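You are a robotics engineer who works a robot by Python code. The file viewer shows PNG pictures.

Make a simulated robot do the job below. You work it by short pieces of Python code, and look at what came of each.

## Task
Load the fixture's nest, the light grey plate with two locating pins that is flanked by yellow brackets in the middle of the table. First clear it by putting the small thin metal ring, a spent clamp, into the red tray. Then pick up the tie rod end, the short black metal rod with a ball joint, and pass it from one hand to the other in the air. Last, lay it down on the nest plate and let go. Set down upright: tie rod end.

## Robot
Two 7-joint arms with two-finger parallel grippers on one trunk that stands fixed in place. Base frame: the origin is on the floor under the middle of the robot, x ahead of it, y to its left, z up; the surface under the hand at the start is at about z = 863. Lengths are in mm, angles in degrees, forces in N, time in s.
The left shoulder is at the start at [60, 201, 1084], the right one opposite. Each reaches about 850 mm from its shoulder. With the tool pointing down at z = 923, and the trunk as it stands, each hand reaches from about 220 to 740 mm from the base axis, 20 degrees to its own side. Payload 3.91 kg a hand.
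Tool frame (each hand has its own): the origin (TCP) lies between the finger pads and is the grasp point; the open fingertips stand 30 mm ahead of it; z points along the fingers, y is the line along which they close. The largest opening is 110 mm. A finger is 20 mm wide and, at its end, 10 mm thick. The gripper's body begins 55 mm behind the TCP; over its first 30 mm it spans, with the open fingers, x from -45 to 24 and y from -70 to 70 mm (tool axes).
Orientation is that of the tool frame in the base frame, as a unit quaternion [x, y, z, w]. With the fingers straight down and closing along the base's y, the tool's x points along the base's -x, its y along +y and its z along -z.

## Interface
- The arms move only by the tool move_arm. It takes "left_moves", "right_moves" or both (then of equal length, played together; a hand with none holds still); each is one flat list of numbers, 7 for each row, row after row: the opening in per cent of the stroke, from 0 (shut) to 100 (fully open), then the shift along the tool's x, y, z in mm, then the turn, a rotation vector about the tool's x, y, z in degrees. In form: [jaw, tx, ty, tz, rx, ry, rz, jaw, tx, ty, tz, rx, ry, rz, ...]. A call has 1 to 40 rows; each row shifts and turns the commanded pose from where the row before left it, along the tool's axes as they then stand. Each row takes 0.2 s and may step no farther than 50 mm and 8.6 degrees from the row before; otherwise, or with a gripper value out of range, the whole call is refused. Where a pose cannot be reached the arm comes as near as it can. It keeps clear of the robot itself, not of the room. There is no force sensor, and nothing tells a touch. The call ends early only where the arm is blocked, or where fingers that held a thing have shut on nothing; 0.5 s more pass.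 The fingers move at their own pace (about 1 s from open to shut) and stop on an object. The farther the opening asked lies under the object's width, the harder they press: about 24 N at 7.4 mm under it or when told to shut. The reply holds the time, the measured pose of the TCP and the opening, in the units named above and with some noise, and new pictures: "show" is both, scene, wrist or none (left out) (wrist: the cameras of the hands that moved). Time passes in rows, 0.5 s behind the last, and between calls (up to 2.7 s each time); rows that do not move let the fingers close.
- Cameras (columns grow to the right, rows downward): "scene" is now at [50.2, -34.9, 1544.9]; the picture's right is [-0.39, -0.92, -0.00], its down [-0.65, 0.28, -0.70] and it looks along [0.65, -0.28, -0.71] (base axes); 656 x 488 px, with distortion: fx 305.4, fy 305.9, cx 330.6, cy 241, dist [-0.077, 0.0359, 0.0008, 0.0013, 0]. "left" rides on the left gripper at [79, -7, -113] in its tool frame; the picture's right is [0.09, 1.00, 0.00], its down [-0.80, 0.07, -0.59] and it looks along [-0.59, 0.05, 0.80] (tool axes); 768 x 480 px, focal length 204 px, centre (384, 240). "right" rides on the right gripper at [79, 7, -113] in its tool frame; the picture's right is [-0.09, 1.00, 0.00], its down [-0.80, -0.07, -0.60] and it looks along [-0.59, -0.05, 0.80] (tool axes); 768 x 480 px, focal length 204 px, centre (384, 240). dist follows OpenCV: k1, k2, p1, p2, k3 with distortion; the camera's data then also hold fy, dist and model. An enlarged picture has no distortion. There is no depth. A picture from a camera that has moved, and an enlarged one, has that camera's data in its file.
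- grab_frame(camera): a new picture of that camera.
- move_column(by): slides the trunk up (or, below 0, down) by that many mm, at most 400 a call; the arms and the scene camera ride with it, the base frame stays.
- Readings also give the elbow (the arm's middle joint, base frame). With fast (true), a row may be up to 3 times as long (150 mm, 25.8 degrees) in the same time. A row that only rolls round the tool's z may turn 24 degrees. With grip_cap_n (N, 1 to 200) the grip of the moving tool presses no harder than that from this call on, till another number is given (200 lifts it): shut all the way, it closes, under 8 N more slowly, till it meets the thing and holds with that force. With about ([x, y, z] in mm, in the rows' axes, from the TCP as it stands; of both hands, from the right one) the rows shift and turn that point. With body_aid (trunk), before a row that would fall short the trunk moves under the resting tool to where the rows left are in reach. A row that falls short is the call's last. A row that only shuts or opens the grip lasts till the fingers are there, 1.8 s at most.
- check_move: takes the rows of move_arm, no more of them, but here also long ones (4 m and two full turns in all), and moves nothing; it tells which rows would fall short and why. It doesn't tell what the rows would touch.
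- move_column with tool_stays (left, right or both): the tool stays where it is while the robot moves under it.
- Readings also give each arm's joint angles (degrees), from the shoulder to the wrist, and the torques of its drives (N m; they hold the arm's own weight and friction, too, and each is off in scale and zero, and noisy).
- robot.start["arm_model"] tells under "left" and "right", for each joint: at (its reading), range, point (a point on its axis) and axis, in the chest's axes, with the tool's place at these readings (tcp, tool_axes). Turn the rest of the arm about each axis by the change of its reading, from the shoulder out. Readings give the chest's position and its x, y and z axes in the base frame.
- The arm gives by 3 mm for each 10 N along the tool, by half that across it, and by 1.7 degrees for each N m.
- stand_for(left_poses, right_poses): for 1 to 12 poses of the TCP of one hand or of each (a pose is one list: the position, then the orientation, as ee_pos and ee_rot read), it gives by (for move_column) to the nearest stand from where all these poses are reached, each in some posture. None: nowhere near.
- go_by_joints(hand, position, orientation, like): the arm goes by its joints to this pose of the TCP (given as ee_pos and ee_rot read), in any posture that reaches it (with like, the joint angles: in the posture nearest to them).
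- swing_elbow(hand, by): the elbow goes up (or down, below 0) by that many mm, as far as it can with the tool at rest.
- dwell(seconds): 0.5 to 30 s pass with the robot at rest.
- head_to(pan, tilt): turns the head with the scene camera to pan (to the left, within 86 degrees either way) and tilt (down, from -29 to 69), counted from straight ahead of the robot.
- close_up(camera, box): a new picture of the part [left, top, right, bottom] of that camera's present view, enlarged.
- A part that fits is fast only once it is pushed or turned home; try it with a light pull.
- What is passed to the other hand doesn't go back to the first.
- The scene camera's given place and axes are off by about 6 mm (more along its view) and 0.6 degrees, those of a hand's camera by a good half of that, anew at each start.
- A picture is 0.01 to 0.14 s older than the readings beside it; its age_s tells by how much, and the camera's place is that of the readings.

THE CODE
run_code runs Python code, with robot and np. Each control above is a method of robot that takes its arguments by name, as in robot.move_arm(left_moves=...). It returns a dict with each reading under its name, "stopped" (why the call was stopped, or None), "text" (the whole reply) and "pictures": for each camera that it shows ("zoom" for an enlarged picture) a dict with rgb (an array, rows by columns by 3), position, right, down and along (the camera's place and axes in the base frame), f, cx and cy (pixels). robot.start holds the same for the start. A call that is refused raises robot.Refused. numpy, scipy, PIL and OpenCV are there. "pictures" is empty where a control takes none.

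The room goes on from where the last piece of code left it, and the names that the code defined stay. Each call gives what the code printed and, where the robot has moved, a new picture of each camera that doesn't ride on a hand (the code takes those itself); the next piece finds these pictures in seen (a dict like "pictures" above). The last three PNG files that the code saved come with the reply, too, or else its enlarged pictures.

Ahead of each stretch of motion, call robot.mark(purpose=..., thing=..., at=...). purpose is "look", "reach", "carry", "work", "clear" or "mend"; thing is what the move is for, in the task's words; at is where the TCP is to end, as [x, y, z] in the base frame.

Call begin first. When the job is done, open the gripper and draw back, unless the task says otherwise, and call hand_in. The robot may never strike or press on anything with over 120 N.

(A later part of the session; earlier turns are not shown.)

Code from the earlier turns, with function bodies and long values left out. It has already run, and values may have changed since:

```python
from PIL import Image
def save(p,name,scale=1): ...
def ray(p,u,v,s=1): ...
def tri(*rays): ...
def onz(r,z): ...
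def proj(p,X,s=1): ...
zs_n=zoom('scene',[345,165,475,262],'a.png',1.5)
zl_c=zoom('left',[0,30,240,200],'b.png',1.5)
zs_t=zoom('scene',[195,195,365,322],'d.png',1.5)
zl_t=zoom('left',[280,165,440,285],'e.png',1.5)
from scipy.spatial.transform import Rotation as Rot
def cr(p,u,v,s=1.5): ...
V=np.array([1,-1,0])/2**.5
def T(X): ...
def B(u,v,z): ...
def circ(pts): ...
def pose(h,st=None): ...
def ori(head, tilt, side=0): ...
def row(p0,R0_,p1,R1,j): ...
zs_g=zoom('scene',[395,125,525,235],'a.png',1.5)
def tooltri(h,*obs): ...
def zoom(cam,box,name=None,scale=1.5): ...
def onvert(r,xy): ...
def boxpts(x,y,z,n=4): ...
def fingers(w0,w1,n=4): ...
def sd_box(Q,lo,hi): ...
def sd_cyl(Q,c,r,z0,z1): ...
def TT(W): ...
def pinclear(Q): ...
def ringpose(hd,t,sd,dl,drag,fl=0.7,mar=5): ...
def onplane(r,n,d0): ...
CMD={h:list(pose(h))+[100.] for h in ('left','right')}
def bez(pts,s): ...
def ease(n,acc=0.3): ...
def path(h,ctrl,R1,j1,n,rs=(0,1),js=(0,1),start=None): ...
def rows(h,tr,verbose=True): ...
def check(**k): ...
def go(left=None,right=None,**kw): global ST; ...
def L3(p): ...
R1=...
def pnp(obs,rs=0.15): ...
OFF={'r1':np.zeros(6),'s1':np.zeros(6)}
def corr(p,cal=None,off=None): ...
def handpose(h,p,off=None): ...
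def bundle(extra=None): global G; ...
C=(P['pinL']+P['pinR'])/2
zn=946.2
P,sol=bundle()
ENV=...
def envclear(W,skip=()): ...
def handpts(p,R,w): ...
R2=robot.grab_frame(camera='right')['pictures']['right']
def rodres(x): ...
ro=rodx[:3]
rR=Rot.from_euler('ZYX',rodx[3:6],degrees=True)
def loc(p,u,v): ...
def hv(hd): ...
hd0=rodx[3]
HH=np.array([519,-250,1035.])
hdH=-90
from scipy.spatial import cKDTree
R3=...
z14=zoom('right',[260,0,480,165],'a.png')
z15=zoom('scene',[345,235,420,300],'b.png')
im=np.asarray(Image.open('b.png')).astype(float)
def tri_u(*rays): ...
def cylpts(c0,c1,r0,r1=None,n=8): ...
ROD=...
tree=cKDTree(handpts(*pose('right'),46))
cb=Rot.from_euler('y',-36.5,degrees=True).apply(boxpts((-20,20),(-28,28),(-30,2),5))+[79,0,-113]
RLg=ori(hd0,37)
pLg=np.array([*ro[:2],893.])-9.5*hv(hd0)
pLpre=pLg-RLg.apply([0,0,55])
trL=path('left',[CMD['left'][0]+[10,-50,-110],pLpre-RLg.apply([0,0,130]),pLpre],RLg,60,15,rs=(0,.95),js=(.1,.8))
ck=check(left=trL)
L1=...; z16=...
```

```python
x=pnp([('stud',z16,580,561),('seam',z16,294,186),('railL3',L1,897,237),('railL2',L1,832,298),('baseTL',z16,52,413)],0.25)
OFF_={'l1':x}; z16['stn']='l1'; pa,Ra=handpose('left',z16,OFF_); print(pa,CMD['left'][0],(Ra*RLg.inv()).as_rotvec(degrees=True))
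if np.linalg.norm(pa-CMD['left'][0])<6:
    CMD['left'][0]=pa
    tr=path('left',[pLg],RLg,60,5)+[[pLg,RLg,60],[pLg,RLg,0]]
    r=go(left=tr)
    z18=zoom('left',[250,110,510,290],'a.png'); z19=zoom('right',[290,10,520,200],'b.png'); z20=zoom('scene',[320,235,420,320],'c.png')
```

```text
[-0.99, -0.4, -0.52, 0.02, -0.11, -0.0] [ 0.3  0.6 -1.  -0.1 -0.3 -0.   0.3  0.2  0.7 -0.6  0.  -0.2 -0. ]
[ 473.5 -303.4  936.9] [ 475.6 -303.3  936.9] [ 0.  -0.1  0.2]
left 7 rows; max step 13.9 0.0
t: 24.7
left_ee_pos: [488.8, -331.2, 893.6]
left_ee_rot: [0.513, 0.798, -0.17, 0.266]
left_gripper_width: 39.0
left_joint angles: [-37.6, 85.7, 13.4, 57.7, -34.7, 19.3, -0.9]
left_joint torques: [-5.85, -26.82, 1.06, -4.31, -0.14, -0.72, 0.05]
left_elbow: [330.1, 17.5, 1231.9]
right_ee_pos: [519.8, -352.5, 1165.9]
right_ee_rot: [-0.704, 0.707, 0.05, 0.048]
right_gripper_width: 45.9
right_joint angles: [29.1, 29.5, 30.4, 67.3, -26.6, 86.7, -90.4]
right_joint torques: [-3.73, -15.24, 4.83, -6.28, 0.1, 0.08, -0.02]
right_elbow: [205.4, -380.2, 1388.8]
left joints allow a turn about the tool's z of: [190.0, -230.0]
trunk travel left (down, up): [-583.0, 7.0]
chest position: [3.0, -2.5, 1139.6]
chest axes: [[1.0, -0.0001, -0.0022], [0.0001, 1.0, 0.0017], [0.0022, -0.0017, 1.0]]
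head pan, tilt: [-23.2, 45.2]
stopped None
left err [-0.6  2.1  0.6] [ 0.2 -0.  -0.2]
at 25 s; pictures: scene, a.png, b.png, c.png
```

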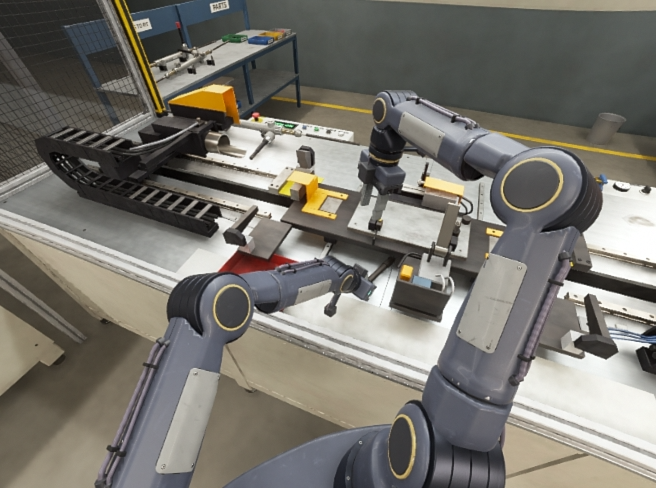

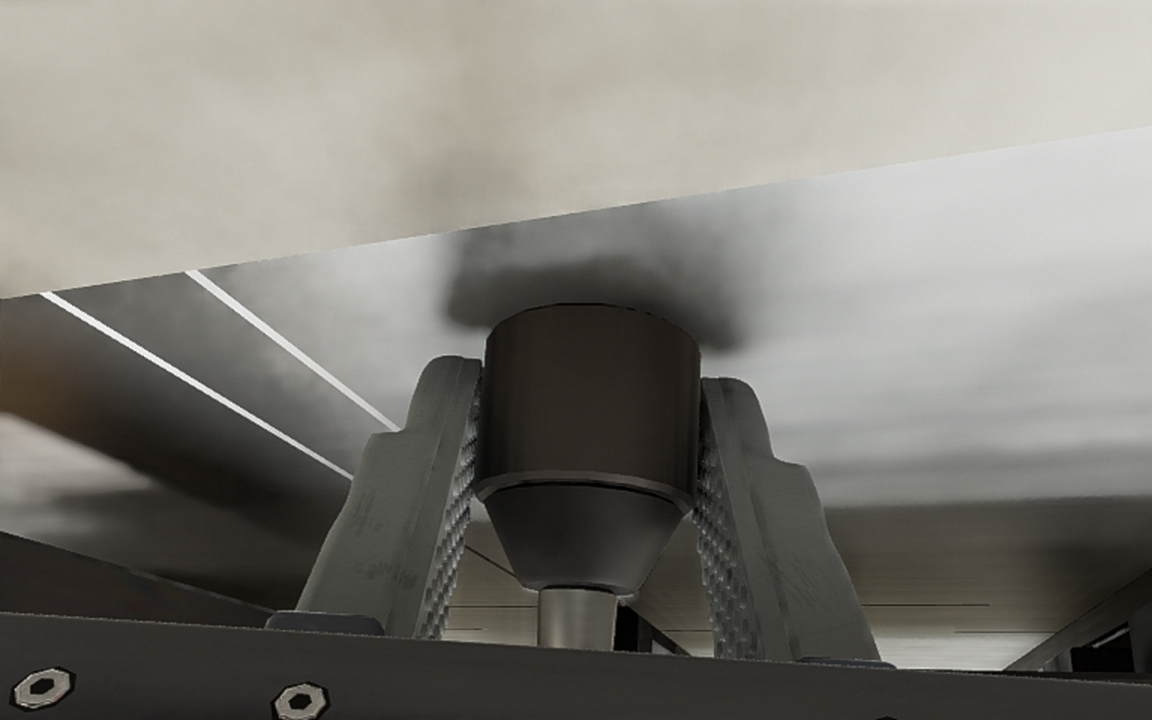

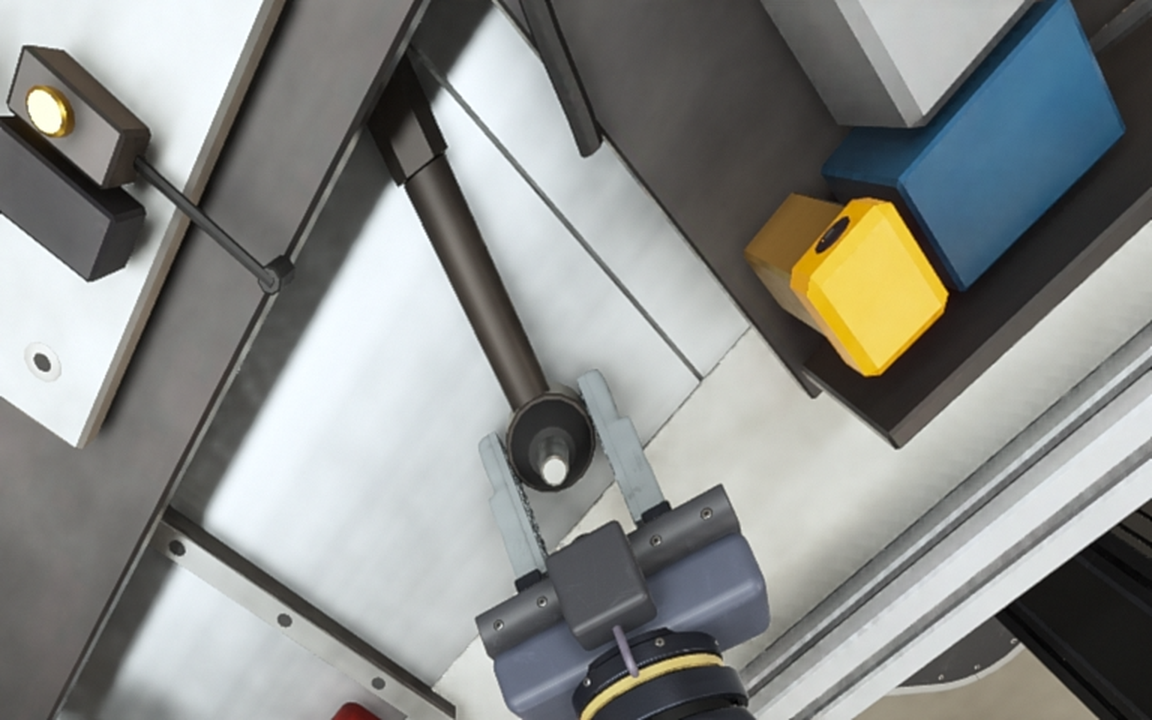

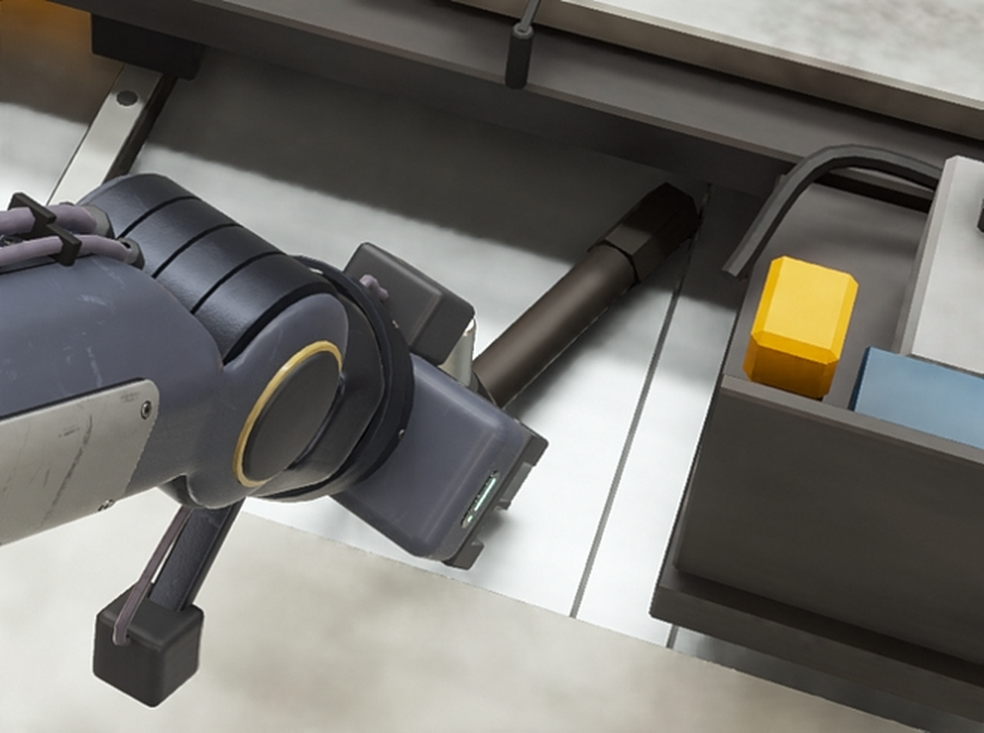

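```python
RODL=RLg.inv().apply(ro+rR.apply(ROD)-pLg)
back=-hv(hd0)
p1=pLg+45*back+[0,0,36]
tr=path('left',[pLg+[0,0,16],pLg+40*back+[0,0,4],p1],RLg,0,7)
for p,R,j in tr: print(p-pLg,envclear(handpts(p,R,39),skip=('table',)),envclear(p+R.apply(RODL),skip=('table',)))
ck=check(left=tr); print(ck)
RLh=ori(hdH,37); pLh=HH+[0,0,893-ro[2]]-9.5*hv(hdH)
if 'every row' in ck and min(envclear(p+R.apply(RODL),skip=('table',))[1] for p,R,j in tr)>8:
    robot.mark(purpose='carry',thing='tie rod end, to the hand-over',at=L3(pLh))
    r=go(left=tr)
    z21=zoom('left',[250,110,510,290],'a.png'); z22=zoom('right',[290,10,520,200],'b.png'); z23=zoom('scene',[320,235,420,320],'c.png')
```

```text
[-0.4  1.   3.9] ('front', 21.2) ('beam', 19.0)
[-4.   8.7  9. ] ('front', 23.7) ('beam', 14.5)
[-8.6 18.6 11.9] ('front', 23.4) ('beam', 12.2)
[-13.   28.1  15.9] ('front', 25.9) ('beam', 13.1)
[-16.6  36.   23. ] ('front', 32.9) ('beam', 17.3)
[-18.5  40.1  32. ] ('front', 41.9) ('beam', 20.3)
[-18.8  40.9  36. ] ('front', 46.0) ('beam', 21.0)
left 7 rows; max step 11.3 0.0
every row is in reach
left 7 rows; max step 11.3 0.0
t: 26.5
left_ee_pos: [471.0, -291.9, 930.8]
left_ee_rot: [0.513, 0.797, -0.171, 0.268]
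left_gripper_width: 39.0
left_joint angles: [-37.6, 74.7, 9.9, 73.2, -34.5, 14.0, 2.5]
left_joint torques: [-8.5, -28.02, 1.89, -5.46, -0.13, -1.37, 0.01]
left_elbow: [318.2, 45.9, 1292.9]
right_ee_pos: [520.0, -352.6, 1165.8]
right_ee_rot: [-0.704, 0.707, 0.05, 0.048]
right_gripper_width: 45.9
right_joint angles: [29.1, 29.5, 30.4, 67.2, -26.6, 86.7, -90.4]
right_joint torques: [-3.83, -15.5, 4.66, -6.23, 0.1, 0.0, 0.0]
right_elbow: [205.4, -380.2, 1388.8]
left joints allow a turn about the tool's z of: [200.0, -240.0]
trunk travel left (down, up): [-583.0, 7.0]
chest position: [3.2, -2.4, 1139.6]
chest axes: [[1.0, 0.0, -0.0024], [0.0, 1.0, 0.0017], [0.0024, -0.0017, 1.0]]
head pan, tilt: [-23.2, 45.2]
stopped None
left err [0.4 0.6 1.8] [-0.  -0.2 -0.2]
at 27 s; pictures: scene, a.png, b.png, c.png
```

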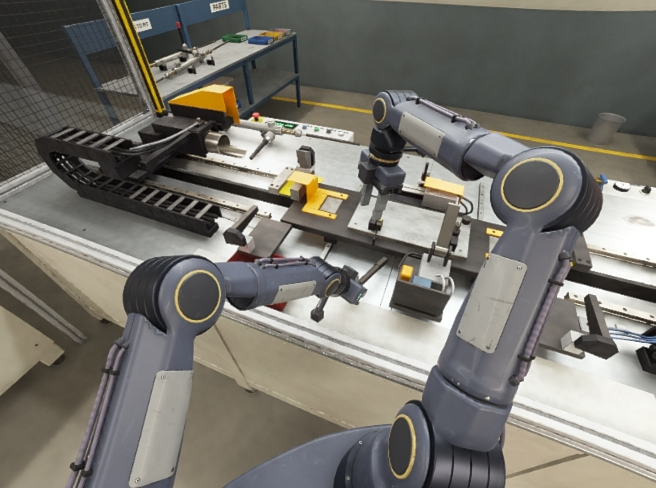

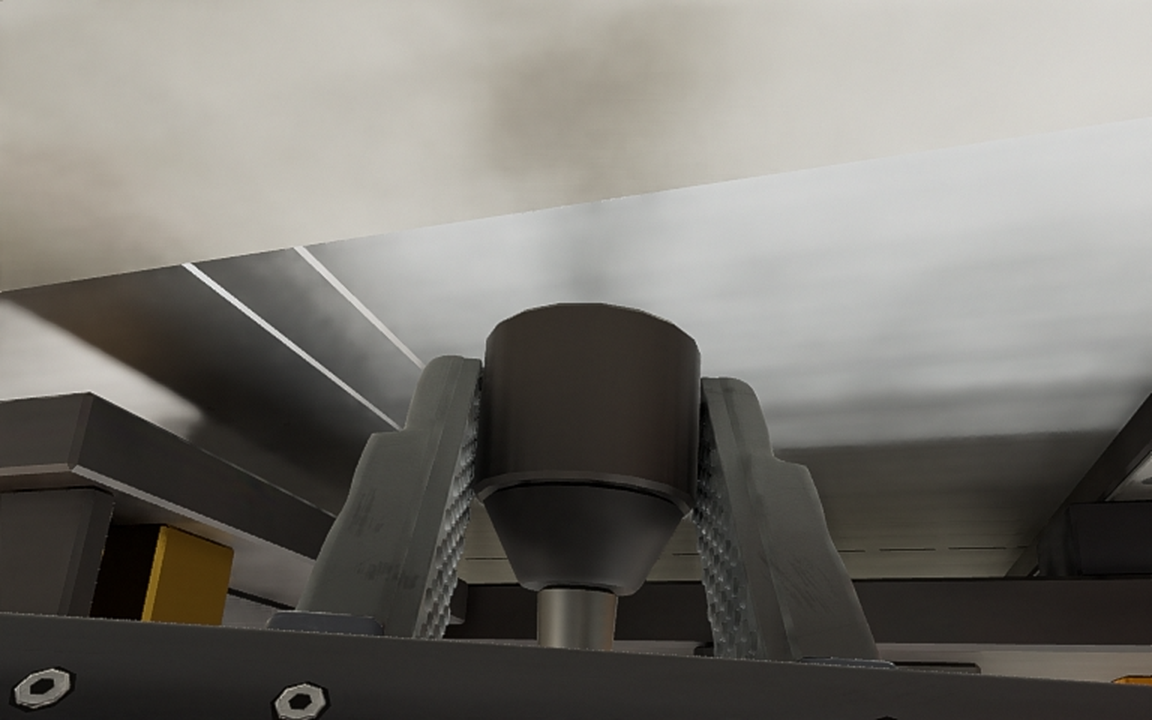

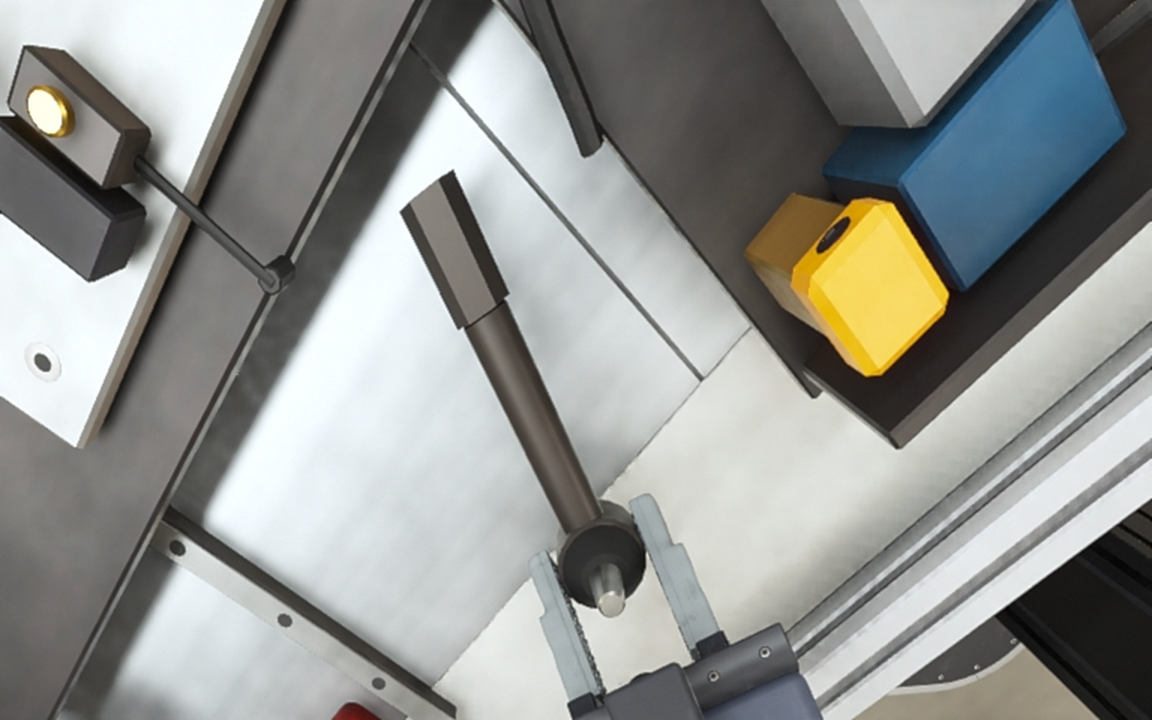

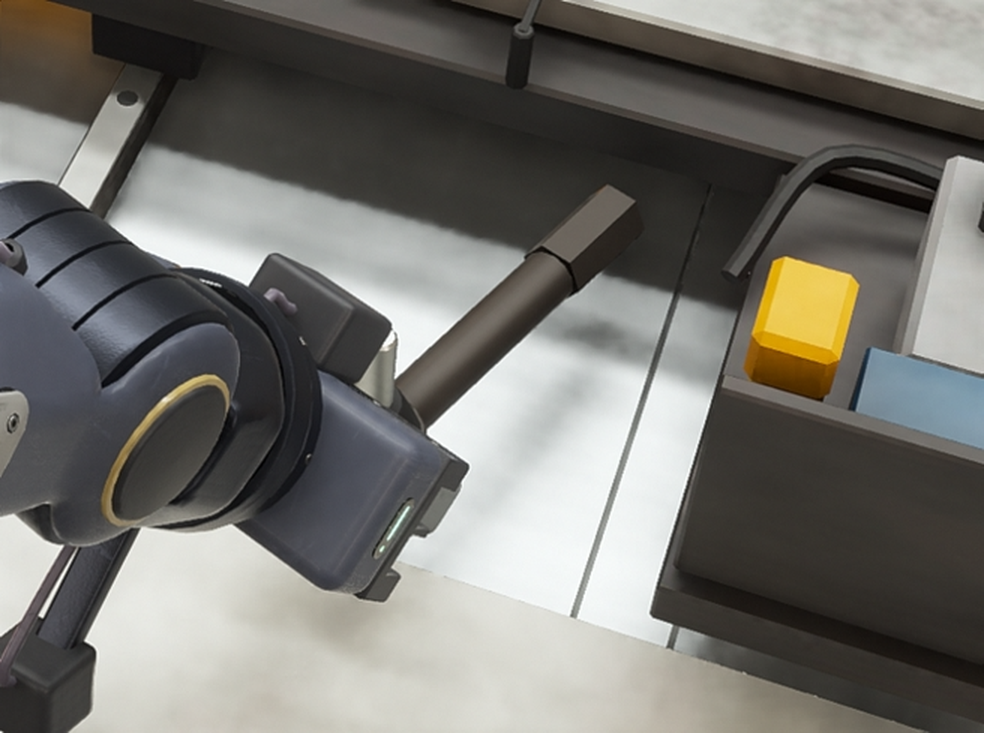

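```python
BODY=np.r_[boxpts((-25,25),(-60,60),(-115,-55),6),boxpts((-45,-25),(-20,20),(-105,-58),5),boxpts((-42,42),(-42,42),(-245,-115),8),boxpts((40,85),(-14,14),(-152,-125),6),cb]
p1=CMD['left'][0]
tr=path('left',[p1+[5,8,50],pLh+[-8,0,-50],pLh],RLh,0,9,rs=(.15,1))
tree=cKDTree(handpts(*pose('right'),46))
for p,R,j in tr: print(p,envclear(handpts(p,R,39)),envclear(p+R.apply(RODL)),tree.query(np.r_[handpts(p,R,39),p+R.apply(RODL)])[0].min().round())
ck=check(left=tr); print(ck)
if 'every row' in ck and min(envclear(p+R.apply(RODL))[1] for p,R,j in tr)>15:
    r=go(left=tr)
    z24=zoom('left',[250,110,510,290],'a.png'); z25=zoom('right',[240,40,540,290],'b.png'); z26=zoom('scene',[300,185,410,275],'c.png')
```

```text
[ 471.4 -291.3  935.2] ('table', 44.7) ('beam', 21.3) 119.0
[ 474.8 -286.6  951.1] ('table', 60.7) ('beam', 22.2) 110.0
[ 481.3 -278.2  970.4] ('table', 80.0) ('beam', 30.3) 102.0
[ 489.3 -268.6  988.8] ('clampwall', 97.1) ('cable', 41.9) 97.0
[ 497.8 -258.9 1006.8] ('clampwall', 109.5) ('cable', 46.3) 94.0
[ 506.1 -250.  1025.3] ('trayR', 118.6) ('cable', 54.9) 93.0
[ 513.5 -243.4 1044.9] ('trayR', 126.7) ('cable', 66.6) 92.0
[ 517.8 -240.7 1061.1] ('clampwall', 136.7) ('clampwall', 75.3) 87.0
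[ 519.  -240.5 1067.4] ('clampwall', 138.5) ('clampwall', 74.3) 81.0
left 9 rows; max step 22.2 4.1
every row is in reach
left 9 rows; max step 22.2 4.1
t: 28.8
left_ee_pos: [519.8, -234.9, 1069.8]
left_ee_rot: [0.67, 0.671, -0.223, 0.226]
left_gripper_width: 39.0
left_joint angles: [-17.5, 69.0, 40.1, 60.7, -30.4, 49.7, -40.4]
left_joint torques: [-9.01, -26.5, 4.28, -4.59, 0.74, -0.87, 0.0]
left_elbow: [359.4, 154.6, 1288.4]
right_ee_pos: [520.0, -352.6, 1165.8]
right_ee_rot: [-0.704, 0.707, 0.05, 0.048]
right_gripper_width: 45.9
right_joint angles: [29.2, 29.4, 30.4, 67.3, -26.5, 86.7, -90.5]
right_joint torques: [-3.78, -15.29, 4.74, -6.16, 0.09, 0.05, -0.01]
right_elbow: [205.4, -380.2, 1388.8]
left joints allow a turn about the tool's z of: [140.0, -250.0]
trunk travel left (down, up): [-583.0, 7.0]
chest position: [3.5, -2.1, 1139.6]
chest axes: [[1.0, 0.0, -0.0026], [0.0, 1.0, 0.0014], [0.0026, -0.0014, 1.0]]
head pan, tilt: [-23.2, 45.2]
stopped None
left err [0.8 5.6 2.4] [-0.  -0.2  0.2]
at 29 s; pictures: scene, a.png, b.png, c.png
```

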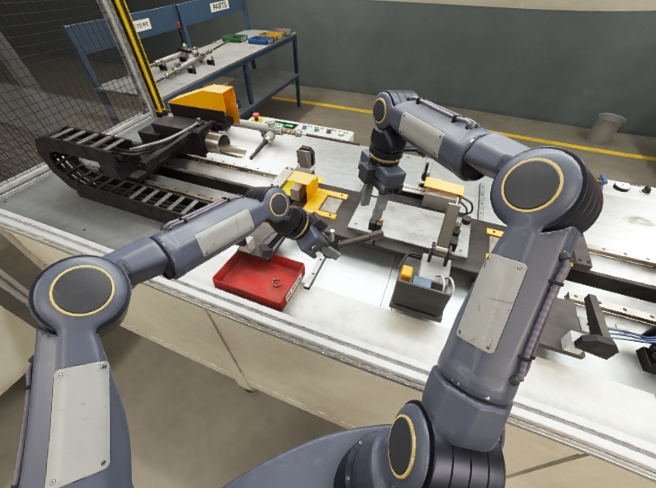

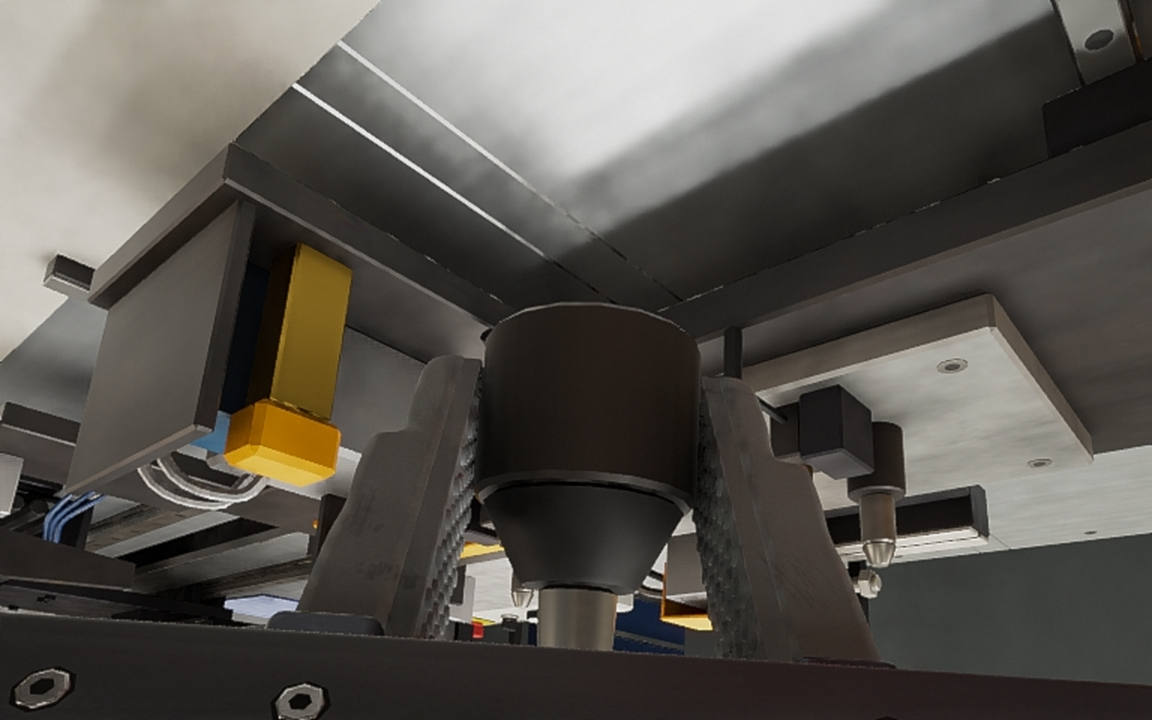

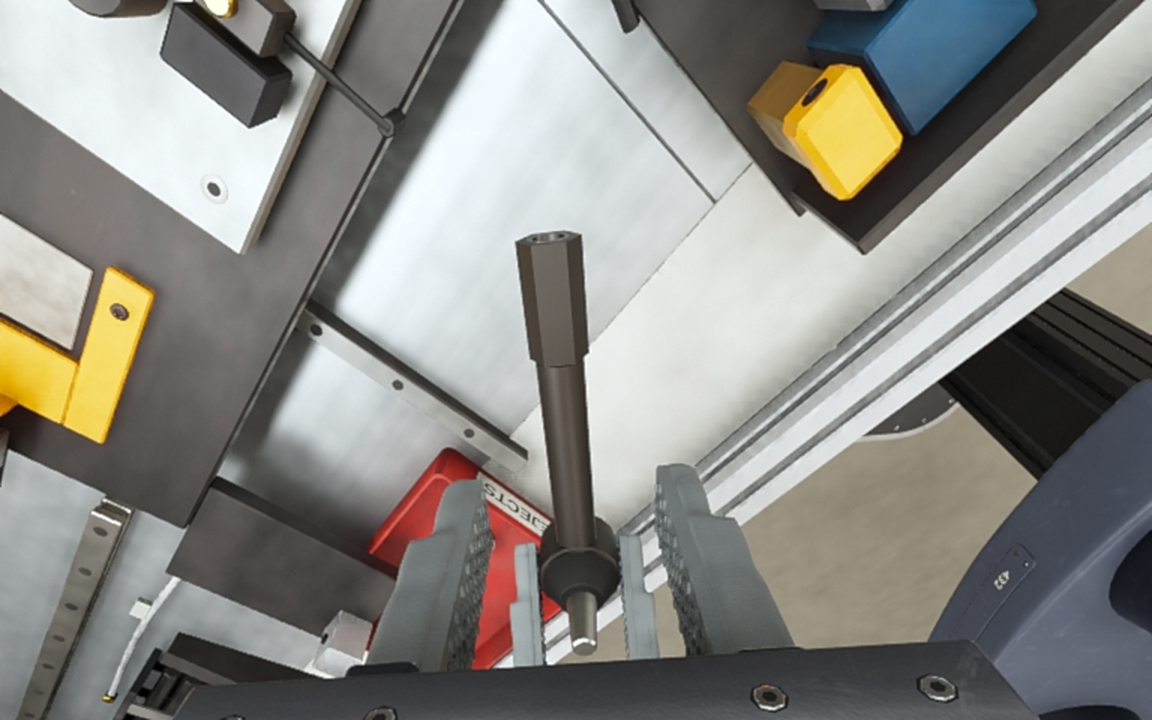

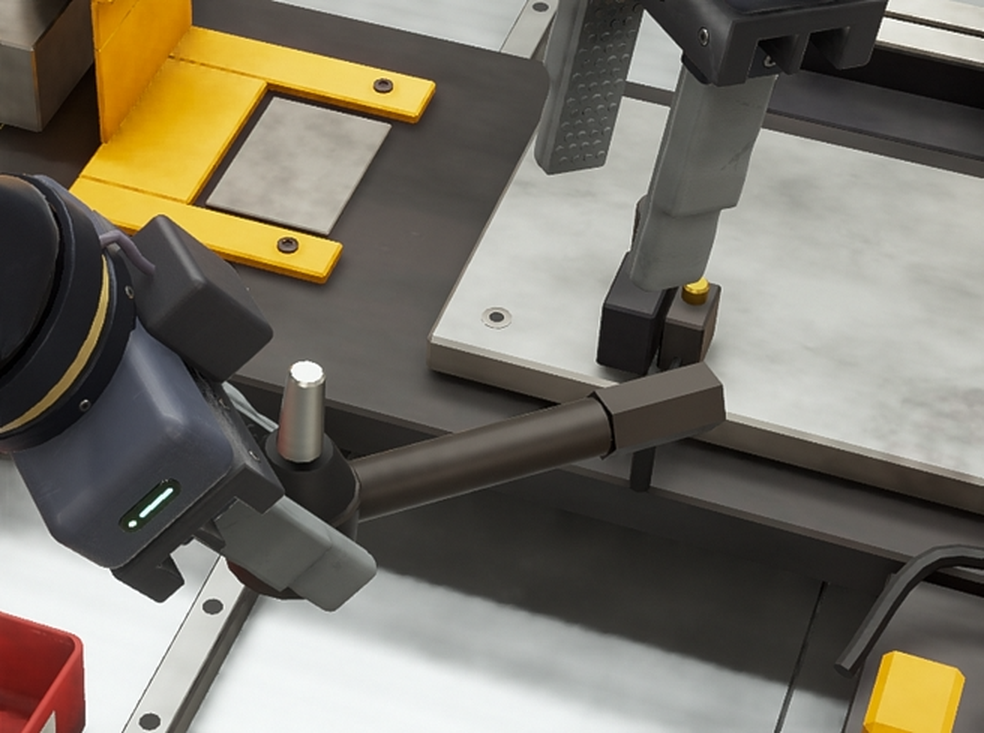

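```python
xr=pnp([('screwFL',z25,214,189),('railL1',z25,317,330),('railL2',z25,398,385),('railL3',z25,469,433),('seam',z25,714,202),('ledL',z22,46,110),('pinL',R3,291,37)],0.25)
xs=pnp([('screwFL',z26,496,317),('railL1',z26,212,606),('railL2',z26,150,721)],0.05)
xl=pnp([('screwFL',z24,952,366),('screwBL',z24,1040,463),('railL1',z24,1099,40),('seam',z24,338,43),('pinL',z24,879,566)],0.25)
for k,x,z in (('r3',xr,z25),('s3',xs,z26),('l3',xl,z24)): OFF[k]=x; z['stn']=k
pRa,RRa=handpose('right',z25); pLa,RLa=handpose('left',z24); print('right',pRa,'left',pLa)
pts={'stud':((584,646),(307,372)),'hf1':((532,246),(702,363)),'hf2':((566,244),(722,386)),'hn1':((545,367),(593,392)),'hn2':((575,365),(611,416)),'tipR':((480,480),(604,166))}
M={}
for k,(a,b) in pts.items(): M[k],e=tri(cr(z25,*a),cr(z26,*b)); print(k,M[k],e)
print('tip model',pRa+RRa.apply([9.6,-24,30]))
def rodW(l,p=pLa,R=RLa): return p+R.apply(RLg.inv().apply(ro+rR.apply(l)-pLg))
print(rodW([[0,0,74.8],[144,5.5,30.5],[144,-5.5,30.5],[104,5.5,30.5],[104,-5.5,30.5],[0,0,0],[48,0,20.3]]))
```

```text
[-2.29, -2.95, -0.76, -0.11, -0.06, 0.2] [-0.1 -0.4 -0.3  0.2 -0.1  0.  -0.   0.1  0.4 -0.3 -0.3  0.3  0.5  0.
 -0.2 -0.1  0.3]
[160.1, -86.5, -158.17, 0.14, -0.13, -0.2] [ 4.5  6.1  0.3 -7.8 -4.7  1.7  1.1 -1.  -1.6]
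[2.59, 0.3, 0.19, -0.05, 0.04, -0.11] [-0.   0.2 -0.2  0.3  0.1 -0.1 -0.1  0.   0.3 -0.5 -0.1  0.1 -0.2]
right [ 517.7 -353.6 1163.5] left [ 519.8 -238.5 1068.3]
stud [ 518.1 -268.5 1120.2] [0.1 0.1]
hf1 [ 534.8 -385.  1055.1] [13.4 13.4]
hf2 [ 524.2 -384.6 1057.7] [14.3 14.3]
hn1 [ 531.7 -350.5 1063.5] [9.6 9.6]
hn2 [ 521.6 -350.3 1065.3] [10.6 10.6]
tipR [ 546.5 -348.5 1119.6] [2.2 2.2]
tip model [ 541.7 -359.  1132.4]
[[ 519.8 -253.8 1110.5]
 [ 525.4 -394.  1055.4]
 [ 514.4 -394.  1055.4]
 [ 525.4 -354.1 1058.4]
 [ 514.4 -354.1 1058.4]
 [ 519.8 -248.1 1035.9]
 [ 519.8 -297.5 1052.5]]
at 29 s; pictures: none, as the robot has not moved
```

```python
del z26['stn']
print([proj(corr(z26),P[n],1.5) for n in ('screwFL','railL1','railL2','railL3')])
xs=pnp([('screwFL',z26,496,317),('railL2',z26,212,606),('railL3',z26,150,721)],0.05)
for use in (0,1):
    if use: OFF['s3']=xs; z26['stn']='s3'
    for k,(a,b) in pts.items(): M[k],e=tri(cr(z25,*a),cr(z26,*b)); print(k,M[k],e)
z27=zoom('scene',[400,175,500,290],'a.png')
z28=zoom('left',[250,200,400,290],'b.png')
```

```text
[array([496.4, 317.5]), array([270. , 500.4]), array([212.5, 606.5]), array([149.7, 721.4])]
[-0.32, 0.08, 0.11, 0.0, 0.0, -0.0] [ 0.   0.   0.1  0.  -0.1 -0.1  0.   0.  -0. ]
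stud [ 518.8 -254.1 1109.1] [0.7 0.7]
hf1 [ 525.2 -394.  1053.9] [0.4 0.4]
hf2 [ 513.8 -393.9 1054.1] [0.1 0.1]
hn1 [ 525.  -354.3 1056.9] [0.3 0.3]
hn2 [ 513.8 -354.2 1056.8] [0.1 0.1]
tipR [ 541.8 -359.4 1132.9] [0.1 0.1]
stud [ 518.7 -254.1 1109. ] [0.6 0.6]
hf1 [ 525.2 -394.  1053.8] [0.3 0.3]
hf2 [ 513.7 -394.  1054. ] [0.2 0.2]
hn1 [ 525.  -354.3 1056.7] [0.2 0.2]
hn2 [ 513.7 -354.2 1056.7] [0. 0.]
tipR [ 541.7 -359.4 1132.9] [0.1 0.1]
at 29 s; pictures: a.png, b.png
```

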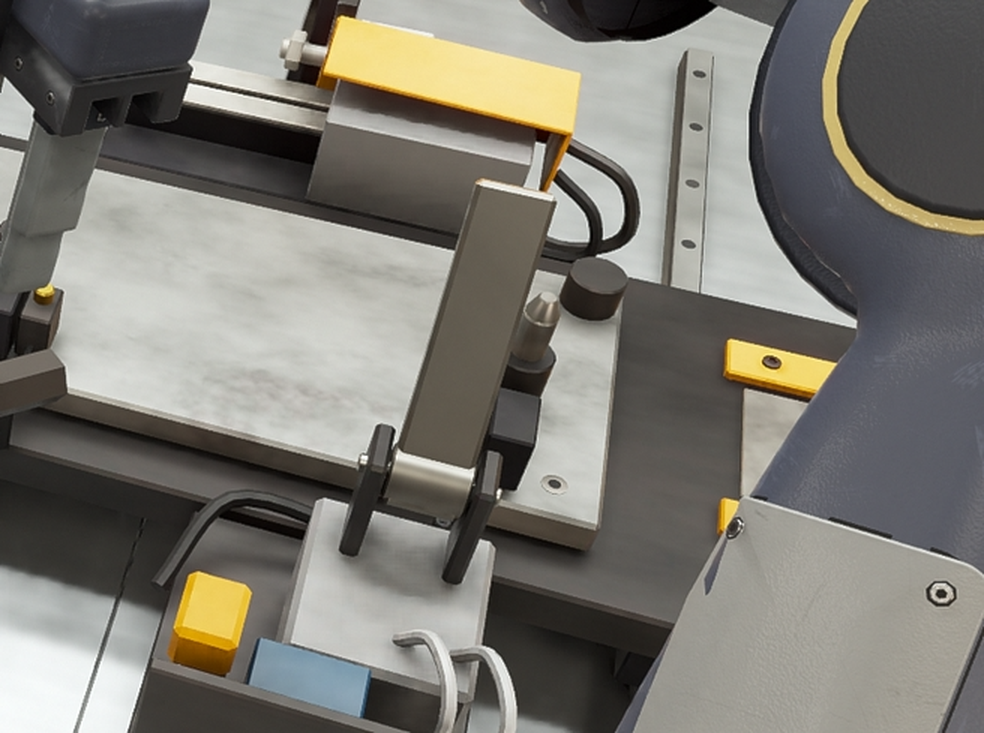

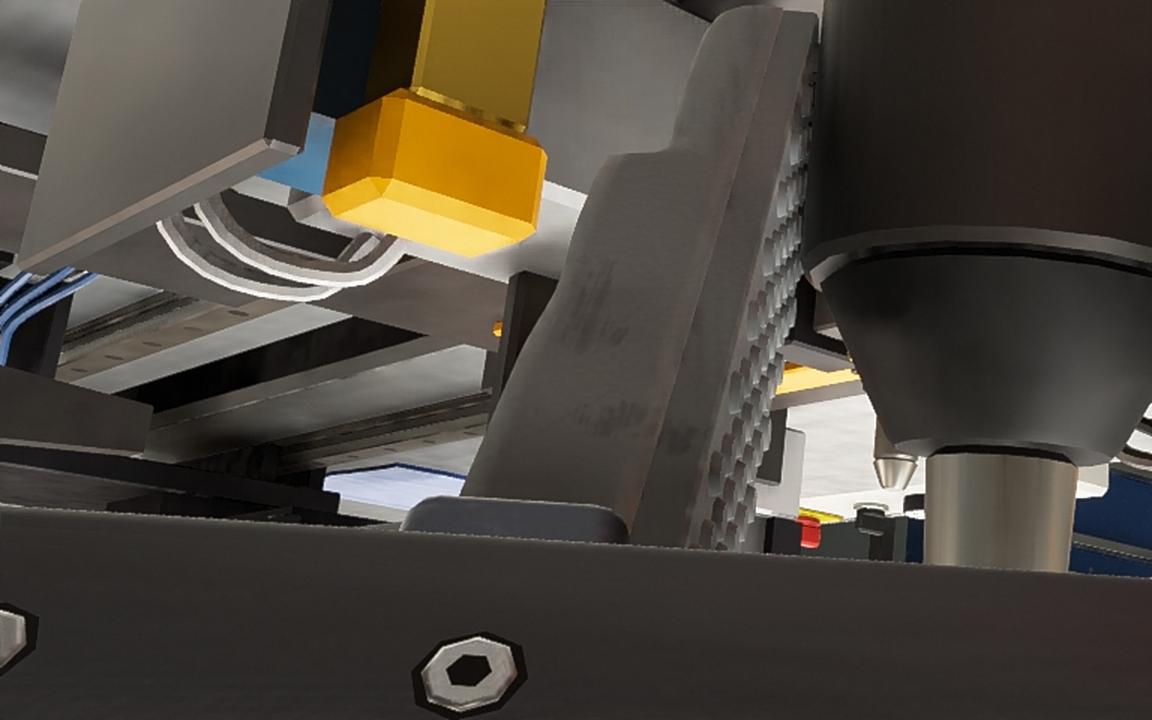

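```python
z27['stn']='s3'
for a,b in (((822,150),(478,181)),((919,168),(555,200))):
    x,e=tri(cr(zs_n,*a),cr(z27,*b)); print(T(x),e)
x,e=tri(cr(zs_g,445,402),cr(z27,478,181)); print(T(x),e)
x,e=tri(cr(zs_g,530,419),cr(z27,555,200)); print(T(x),e)
o,d1=cr(zl_c,200,590); _,d2=cr(zl_c,0,693); n=np.cross(d1,d2); print('via left edge',T(onplane(cr(z27,478,181),n,(o-C)@n)),T(onplane(cr(z27,398,447),n,(o-C)@n)))
print('puck',T(onz(cr(z27,592,300),zn)),'backbox foot',T(onz(cr(z27,307,197),930)),T(tri(cr(z27,323,74),cr(R1,107,266))[0]))
def rodW2(l): return rodW(l)+[-0.4,-0.1,-1.5]
sup=rodW2(ROD)[:,2].min(); print('support',sup)
for t2 in (6,8,10):
    RRh=ori(90,t2); g=rodW2([48,0,20.3]); pRh=np.array([g[0],g[1],sup+5])-RRh.apply([0,0,30])
    gap=cKDTree(handpts(pLa,RLa,39)).query(handpts(pRh,RRh,20))[0].min()
    RODR=RRh.inv().apply(rodW2(ROD)-pRh)
    for hd in (45,50,55,60):
        for (u,v) in ((15,0),(15,8)):
            R=ori(hd,t2); p=B(u,v,zn+5)-R.apply([0,0,30])
            print(t2,round(gap),hd,u,v,envclear(handpts(p,R,40),skip=('plate','beam')),envclear(p+R.apply(RODR),skip=('plate','beam')),[np.linalg.norm(p+[0,0,h]-R.apply([0,0,205])-[60,-202,1139]).round() for h in (0,50)])
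```

```text
[ -68.5  -74.9 1121.9] [0.2 0.2]
[ -95.5  -92.3 1133.3] [0.4 0.4]
[ -68.4  -76.7 1123.1] [0.1 0.1]
[ -96.2  -88.7 1130.7] [0.1 0.1]
via left edge [ -67.3  -90.9 1133.3] [ -66.9 -149.5 1042. ]
puck [-154.1   92.4  946.2] backbox foot [ -5.8 145.2 930. ] [   8.9  117.3 1041.7]
support 1032.9535043696264
6 24 45 15 0 ('clamparm', 6.6) ('rblock', 16.3) [np.float64(633.0), np.float64(639.0)]
6 24 45 15 8 ('clamparm', 14.6) ('rblock', 22.7) [np.float64(641.0), np.float64(646.0)]
6 24 50 15 0 ('clamparm', 13.8) ('pinL', 14.0) [np.float64(635.0), np.float64(641.0)]
6 24 50 15 8 ('clamparm', 21.6) ('pinL', 19.5) [np.float64(643.0), np.float64(649.0)]
6 24 55 15 0 ('clamparm', 18.1) ('pinL', 13.6) [np.float64(637.0), np.float64(643.0)]
6 24 55 15 8 ('clamparm', 21.1) ('pinL', 16.7) [np.float64(645.0), np.float64(651.0)]
6 24 60 15 0 ('clamparm', 17.7) ('pinL', 11.7) [np.float64(639.0), np.float64(645.0)]
6 24 60 15 8 ('clamparm', 22.9) ('pinL', 16.2) [np.float64(647.0), np.float64(653.0)]
8 24 45 15 0 ('clamparm', 6.6) ('rblock', 16.3) [np.float64(632.0), np.float64(637.0)]
8 24 45 15 8 ('clamparm', 14.6) ('rblock', 22.7) [np.float64(640.0), np.float64(645.0)]
8 24 50 15 0 ('clamparm', 14.2) ('pinL', 14.0) [np.float64(634.0), np.float64(640.0)]
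8 24 50 15 8 ('clamparm', 17.0) ('pinL', 19.5) [np.float64(642.0), np.float64(648.0)]
8 24 55 15 0 ('clamparm', 13.6) ('pinL', 13.6) [np.float64(637.0), np.float64(643.0)]
8 24 55 15 8 ('clamparm', 17.7) ('pinL', 16.7) [np.float64(645.0), np.float64(651.0)]
8 24 60 15 0 ('clamparm', 14.7) ('pinL', 11.7) [np.float64(640.0), np.float64(646.0)]
8 24 60 15 8 ('clamparm', 21.1) ('pinL', 16.2) [np.float64(648.0), np.float64(653.0)]
10 25 45 15 0 ('clamparm', 6.6) ('rblock', 16.3) [np.float64(630.0), np.float64(636.0)]
10 25 45 15 8 ('clamparm', 13.0) ('rblock', 22.7) [np.float64(638.0), np.float64(644.0)]
10 25 50 15 0 ('clamparm', 9.4) ('pinL', 14.0) [np.float64(634.0), np.float64(639.0)]
10 25 50 15 8 ('clamparm', 12.1) ('pinL', 19.5) [np.float64(642.0), np.float64(647.0)]
10 25 55 15 0 ('clamparm', 9.1) ('pinL', 13.6) [np.float64(637.0), np.float64(643.0)]
10 25 55 15 8 ('clamparm', 15.2) ('pinL', 16.7) [np.float64(645.0), np.float64(651.0)]
10 25 60 15 0 ('clamparm', 13.2) ('pinL', 11.7) [np.float64(641.0), np.float64(646.0)]
10 25 60 15 8 ('clamparm', 19.0) ('pinL', 16.2) [np.float64(649.0), np.float64(654.0)]
at 29 s; pictures: none, as the robot has not moved
```

```python
t2=8; RRh=ori(90,t2); g=rodW2([48,0,20.3]); pRh=np.array([g[0],g[1],sup+5.5])-RRh.apply([0,0,30])
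CMD['right'][0]=pRa; CMD['right'][1]=RRa
tr=path('right',[pRh-RRh.apply([0,0,60]),pRh],RRh,42,7)
tree=cKDTree(np.r_[handpts(pLa,RLa,39),rodW2(ROD)])
print([tree.query(handpts(p,R,46))[0].min().round() for p,R,j in tr])
tr+=[[pRh,RRh,42]]
ck=check(right=tr); print(ck)
if 'every row' in ck:
    robot.mark(purpose='reach',thing='tie rod end, to take it from the left hand in the air',at=L3(pRh))
    r=go(right=tr)
    err=(pose('right')[0]-[520,-352.6,1165.8])-(pRh-pRa); print('relative err',err)
    if r['stopped'] is None and np.linalg.norm(err)<4 and abs(err[0])<2.5:
        r=go(right=[[pRh,RRh,0]])
    z29=zoom('right',[240,40,540,290],'a.png'); z30=zoom('scene',[300,195,410,285],'b.png'); z31=zoom('left',[250,110,510,290],'c.png')
```

```text
[np.float64(74.0), np.float64(61.0), np.float64(45.0), np.float64(29.0), np.float64(17.0), np.float64(14.0), np.float64(14.0)]
right 8 rows; max step 20.1 0.0
every row is in reach
right 8 rows; max step 20.1 0.0
t: 30.7
left_ee_pos: [519.8, -235.0, 1070.0]
left_ee_rot: [0.671, 0.67, -0.225, 0.224]
left_gripper_width: 39.0
left_joint angles: [-17.4, 69.1, 40.3, 60.5, -30.2, 49.8, -40.5]
left_joint torques: [-9.57, -27.36, 3.9, -4.54, 0.6, -0.96, 0.03]
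left_elbow: [361.2, 156.8, 1284.7]
right_ee_pos: [521.9, -301.6, 1069.9]
right_ee_rot: [-0.704, 0.707, 0.05, 0.048]
right_gripper_width: 45.9
right_joint angles: [27.3, 33.9, 28.3, 80.9, -29.3, 70.3, -82.7]
right_joint torques: [-3.78, -15.92, 5.49, -5.77, 0.14, 0.05, -0.07]
right_elbow: [227.7, -379.9, 1372.9]
right joints allow a turn about the tool's z of: [310.0, -100.0]
trunk travel left (down, up): [-583.0, 7.0]
chest position: [3.5, -2.0, 1139.6]
chest axes: [[1.0, 0.0, -0.0027], [0.0, 1.0, 0.0013], [0.0027, -0.0013, 1.0]]
head pan, tilt: [-23.2, 45.2]
stopped None
right err [2.5 0.2 1.7] [-0.1  0.2 -0.2]
relative err [ 0.2 -0.8 -0.6]
right 1 rows; max step 0.0 0.0
t: 31.9
left_ee_pos: [521.1, -235.7, 1069.7]
left_ee_rot: [0.67, 0.671, -0.223, 0.226]
left_gripper_width: 39.0
left_joint angles: [-17.4, 69.0, 40.2, 60.5, -30.3, 49.6, -40.4]
left_joint torques: [-11.25, -26.51, 4.63, -3.67, 0.99, -0.59, 0.01]
left_elbow: [361.2, 156.8, 1284.7]
right_ee_pos: [521.7, -301.8, 1069.6]
right_ee_rot: [0.708, -0.702, -0.05, -0.049]
right_gripper_width: 18.4
right_joint angles: [27.5, 33.9, 28.4, 81.0, -29.3, 70.3, -83.3]
right_joint torques: [-3.93, -15.22, 5.6, -6.75, 0.07, -0.87, 0.06]
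right_elbow: [226.5, -379.2, 1371.4]
right joints allow a turn about the tool's z of: [310.0, -100.0]
trunk travel left (down, up): [-583.0, 7.0]
chest position: [2.6, -1.7, 1139.9]
chest axes: [[1.0, 0.0, -0.0027], [0.0, 1.0, 0.0013], [0.0027, -0.0013, 1.0]]
head pan, tilt: [-23.2, 45.2]
stopped None
right err [ 2.3 -0.   1.4] [0.  0.  0.5]
at 32 s; pictures: scene, a.png, b.png, c.png
```

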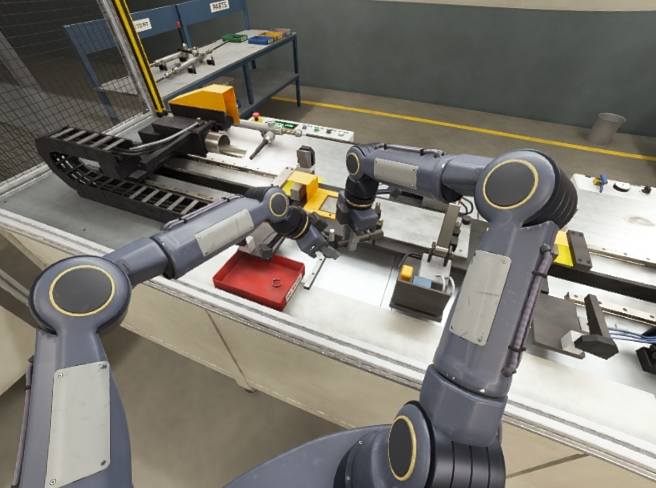

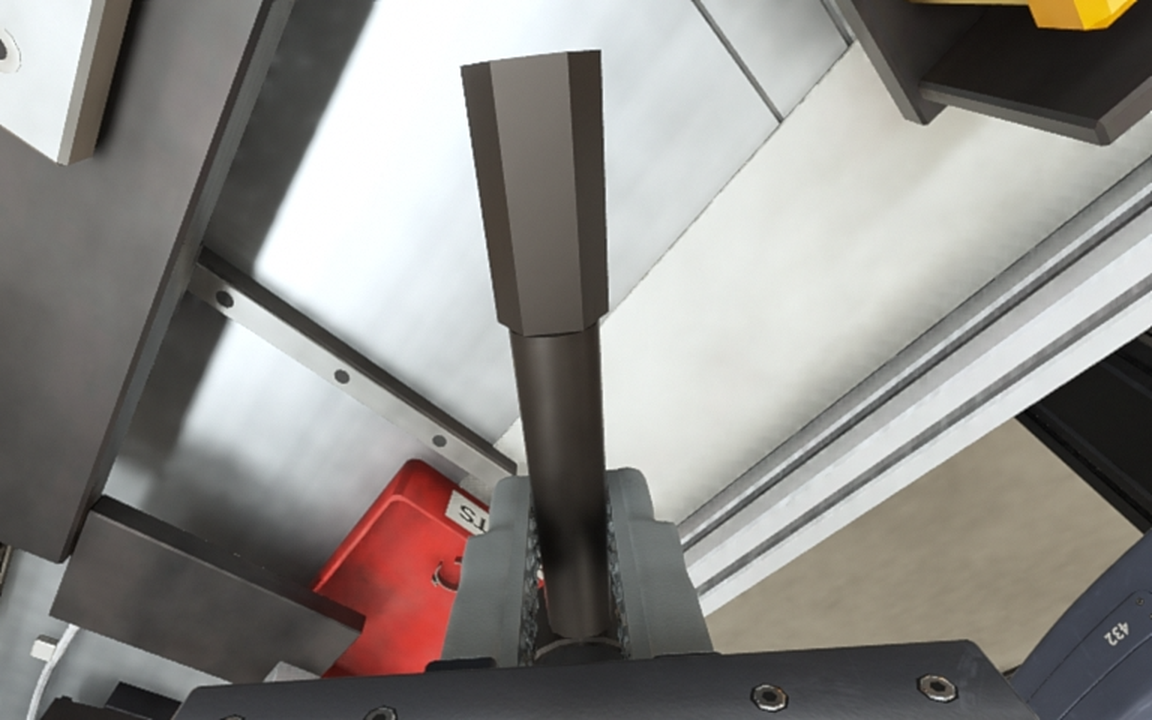

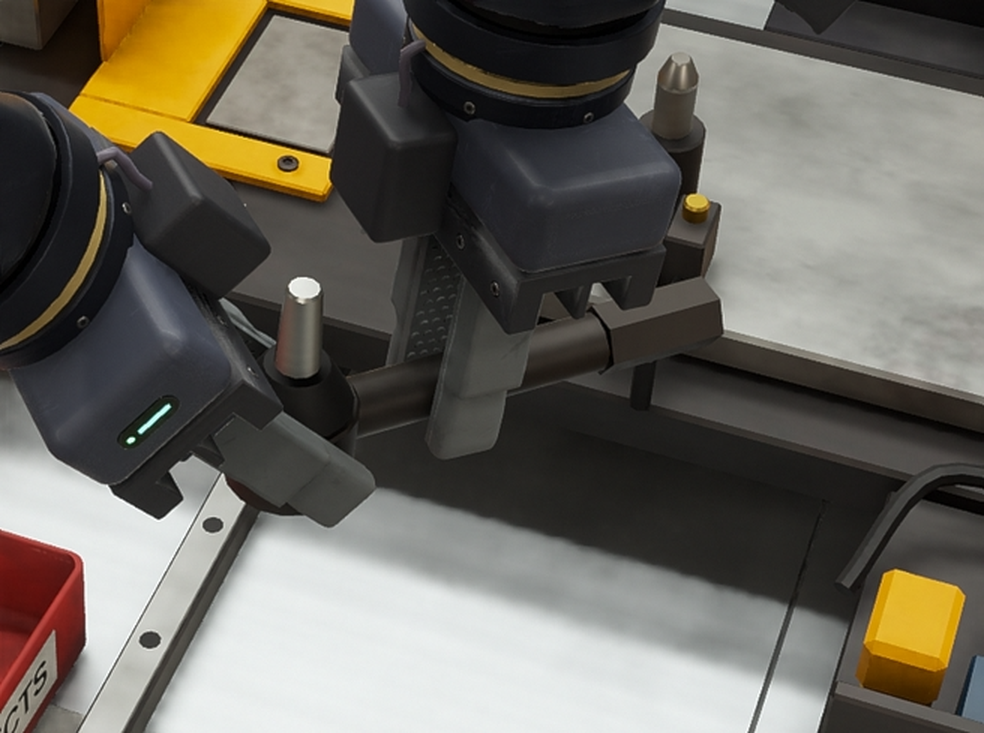

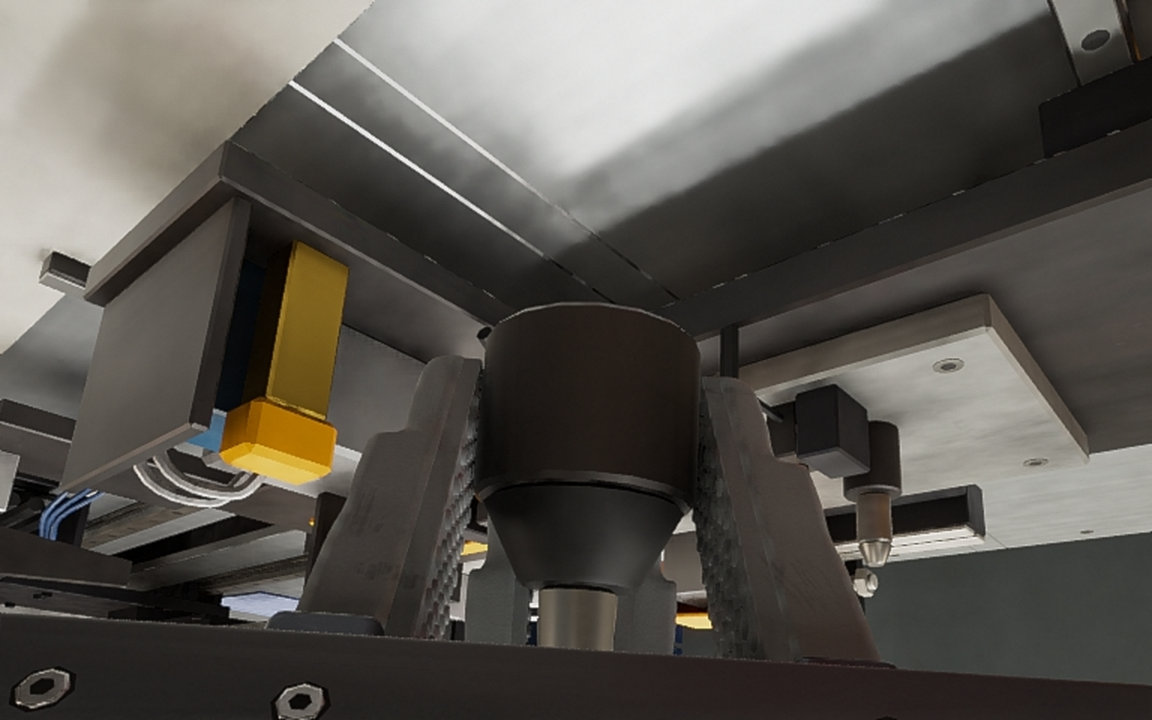

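```python
p1,R1c,_=CMD['left']
pLb=p1+[-15,125,75]
tr=[[p1,R1c,70],[p1,R1c,70]]
tr+=path('left',[p1+[0,55,25],pLb],R1c,100,7,start=tr[-1],js=(0,.5))
ck=check(left=tr); print(ck)
if 'every row' in ck:
    robot.mark(purpose='clear',thing='tie rod end, handed to the right hand',at=L3(pLb))
    r=go(left=tr)
    z32=zoom('right',[240,40,540,290],'a.png'); z33=zoom('scene',[300,195,410,285],'b.png'); z34=zoom('left',[300,170,470,280],'c.png')
```

```text
left 9 rows; max step 26.6 0.0
every row is in reach
left 9 rows; max step 26.6 0.0
t: 34.9
left_ee_pos: [506.3, -114.1, 1143.3]
left_ee_rot: [0.671, 0.67, -0.223, 0.225]
left_gripper_width: 110.1
left_joint angles: [-1.8, 51.7, 47.3, 76.3, -25.8, 55.2, -44.2]
left_joint torques: [-8.83, -19.94, 3.15, -3.99, 0.28, -0.39, 0.02]
left_elbow: [324.5, 266.3, 1337.0]
right_ee_pos: [522.9, -301.7, 1067.0]
right_ee_rot: [0.707, -0.704, -0.048, -0.048]
right_gripper_width: 18.4
right_joint angles: [27.4, 34.0, 28.3, 81.1, -29.6, 69.9, -83.0]
right_joint torques: [-4.23, -17.3, 6.68, -6.41, 0.24, -0.05, -0.01]
right_elbow: [226.9, -378.8, 1373.0]
left joints allow a turn about the tool's z of: [150.0, -260.0]
trunk travel left (down, up): [-583.0, 7.0]
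chest position: [2.5, -1.2, 1140.0]
chest axes: [[1.0, 0.0, -0.0026], [0.0, 1.0, 0.0009], [0.0026, -0.0009, 1.0]]
head pan, tilt: [-23.2, 45.2]
stopped None
left err [2.3 1.4 0.9] [ 0.1 -0.2 -0. ]
at 35 s; pictures: scene, a.png, b.png, c.png
```

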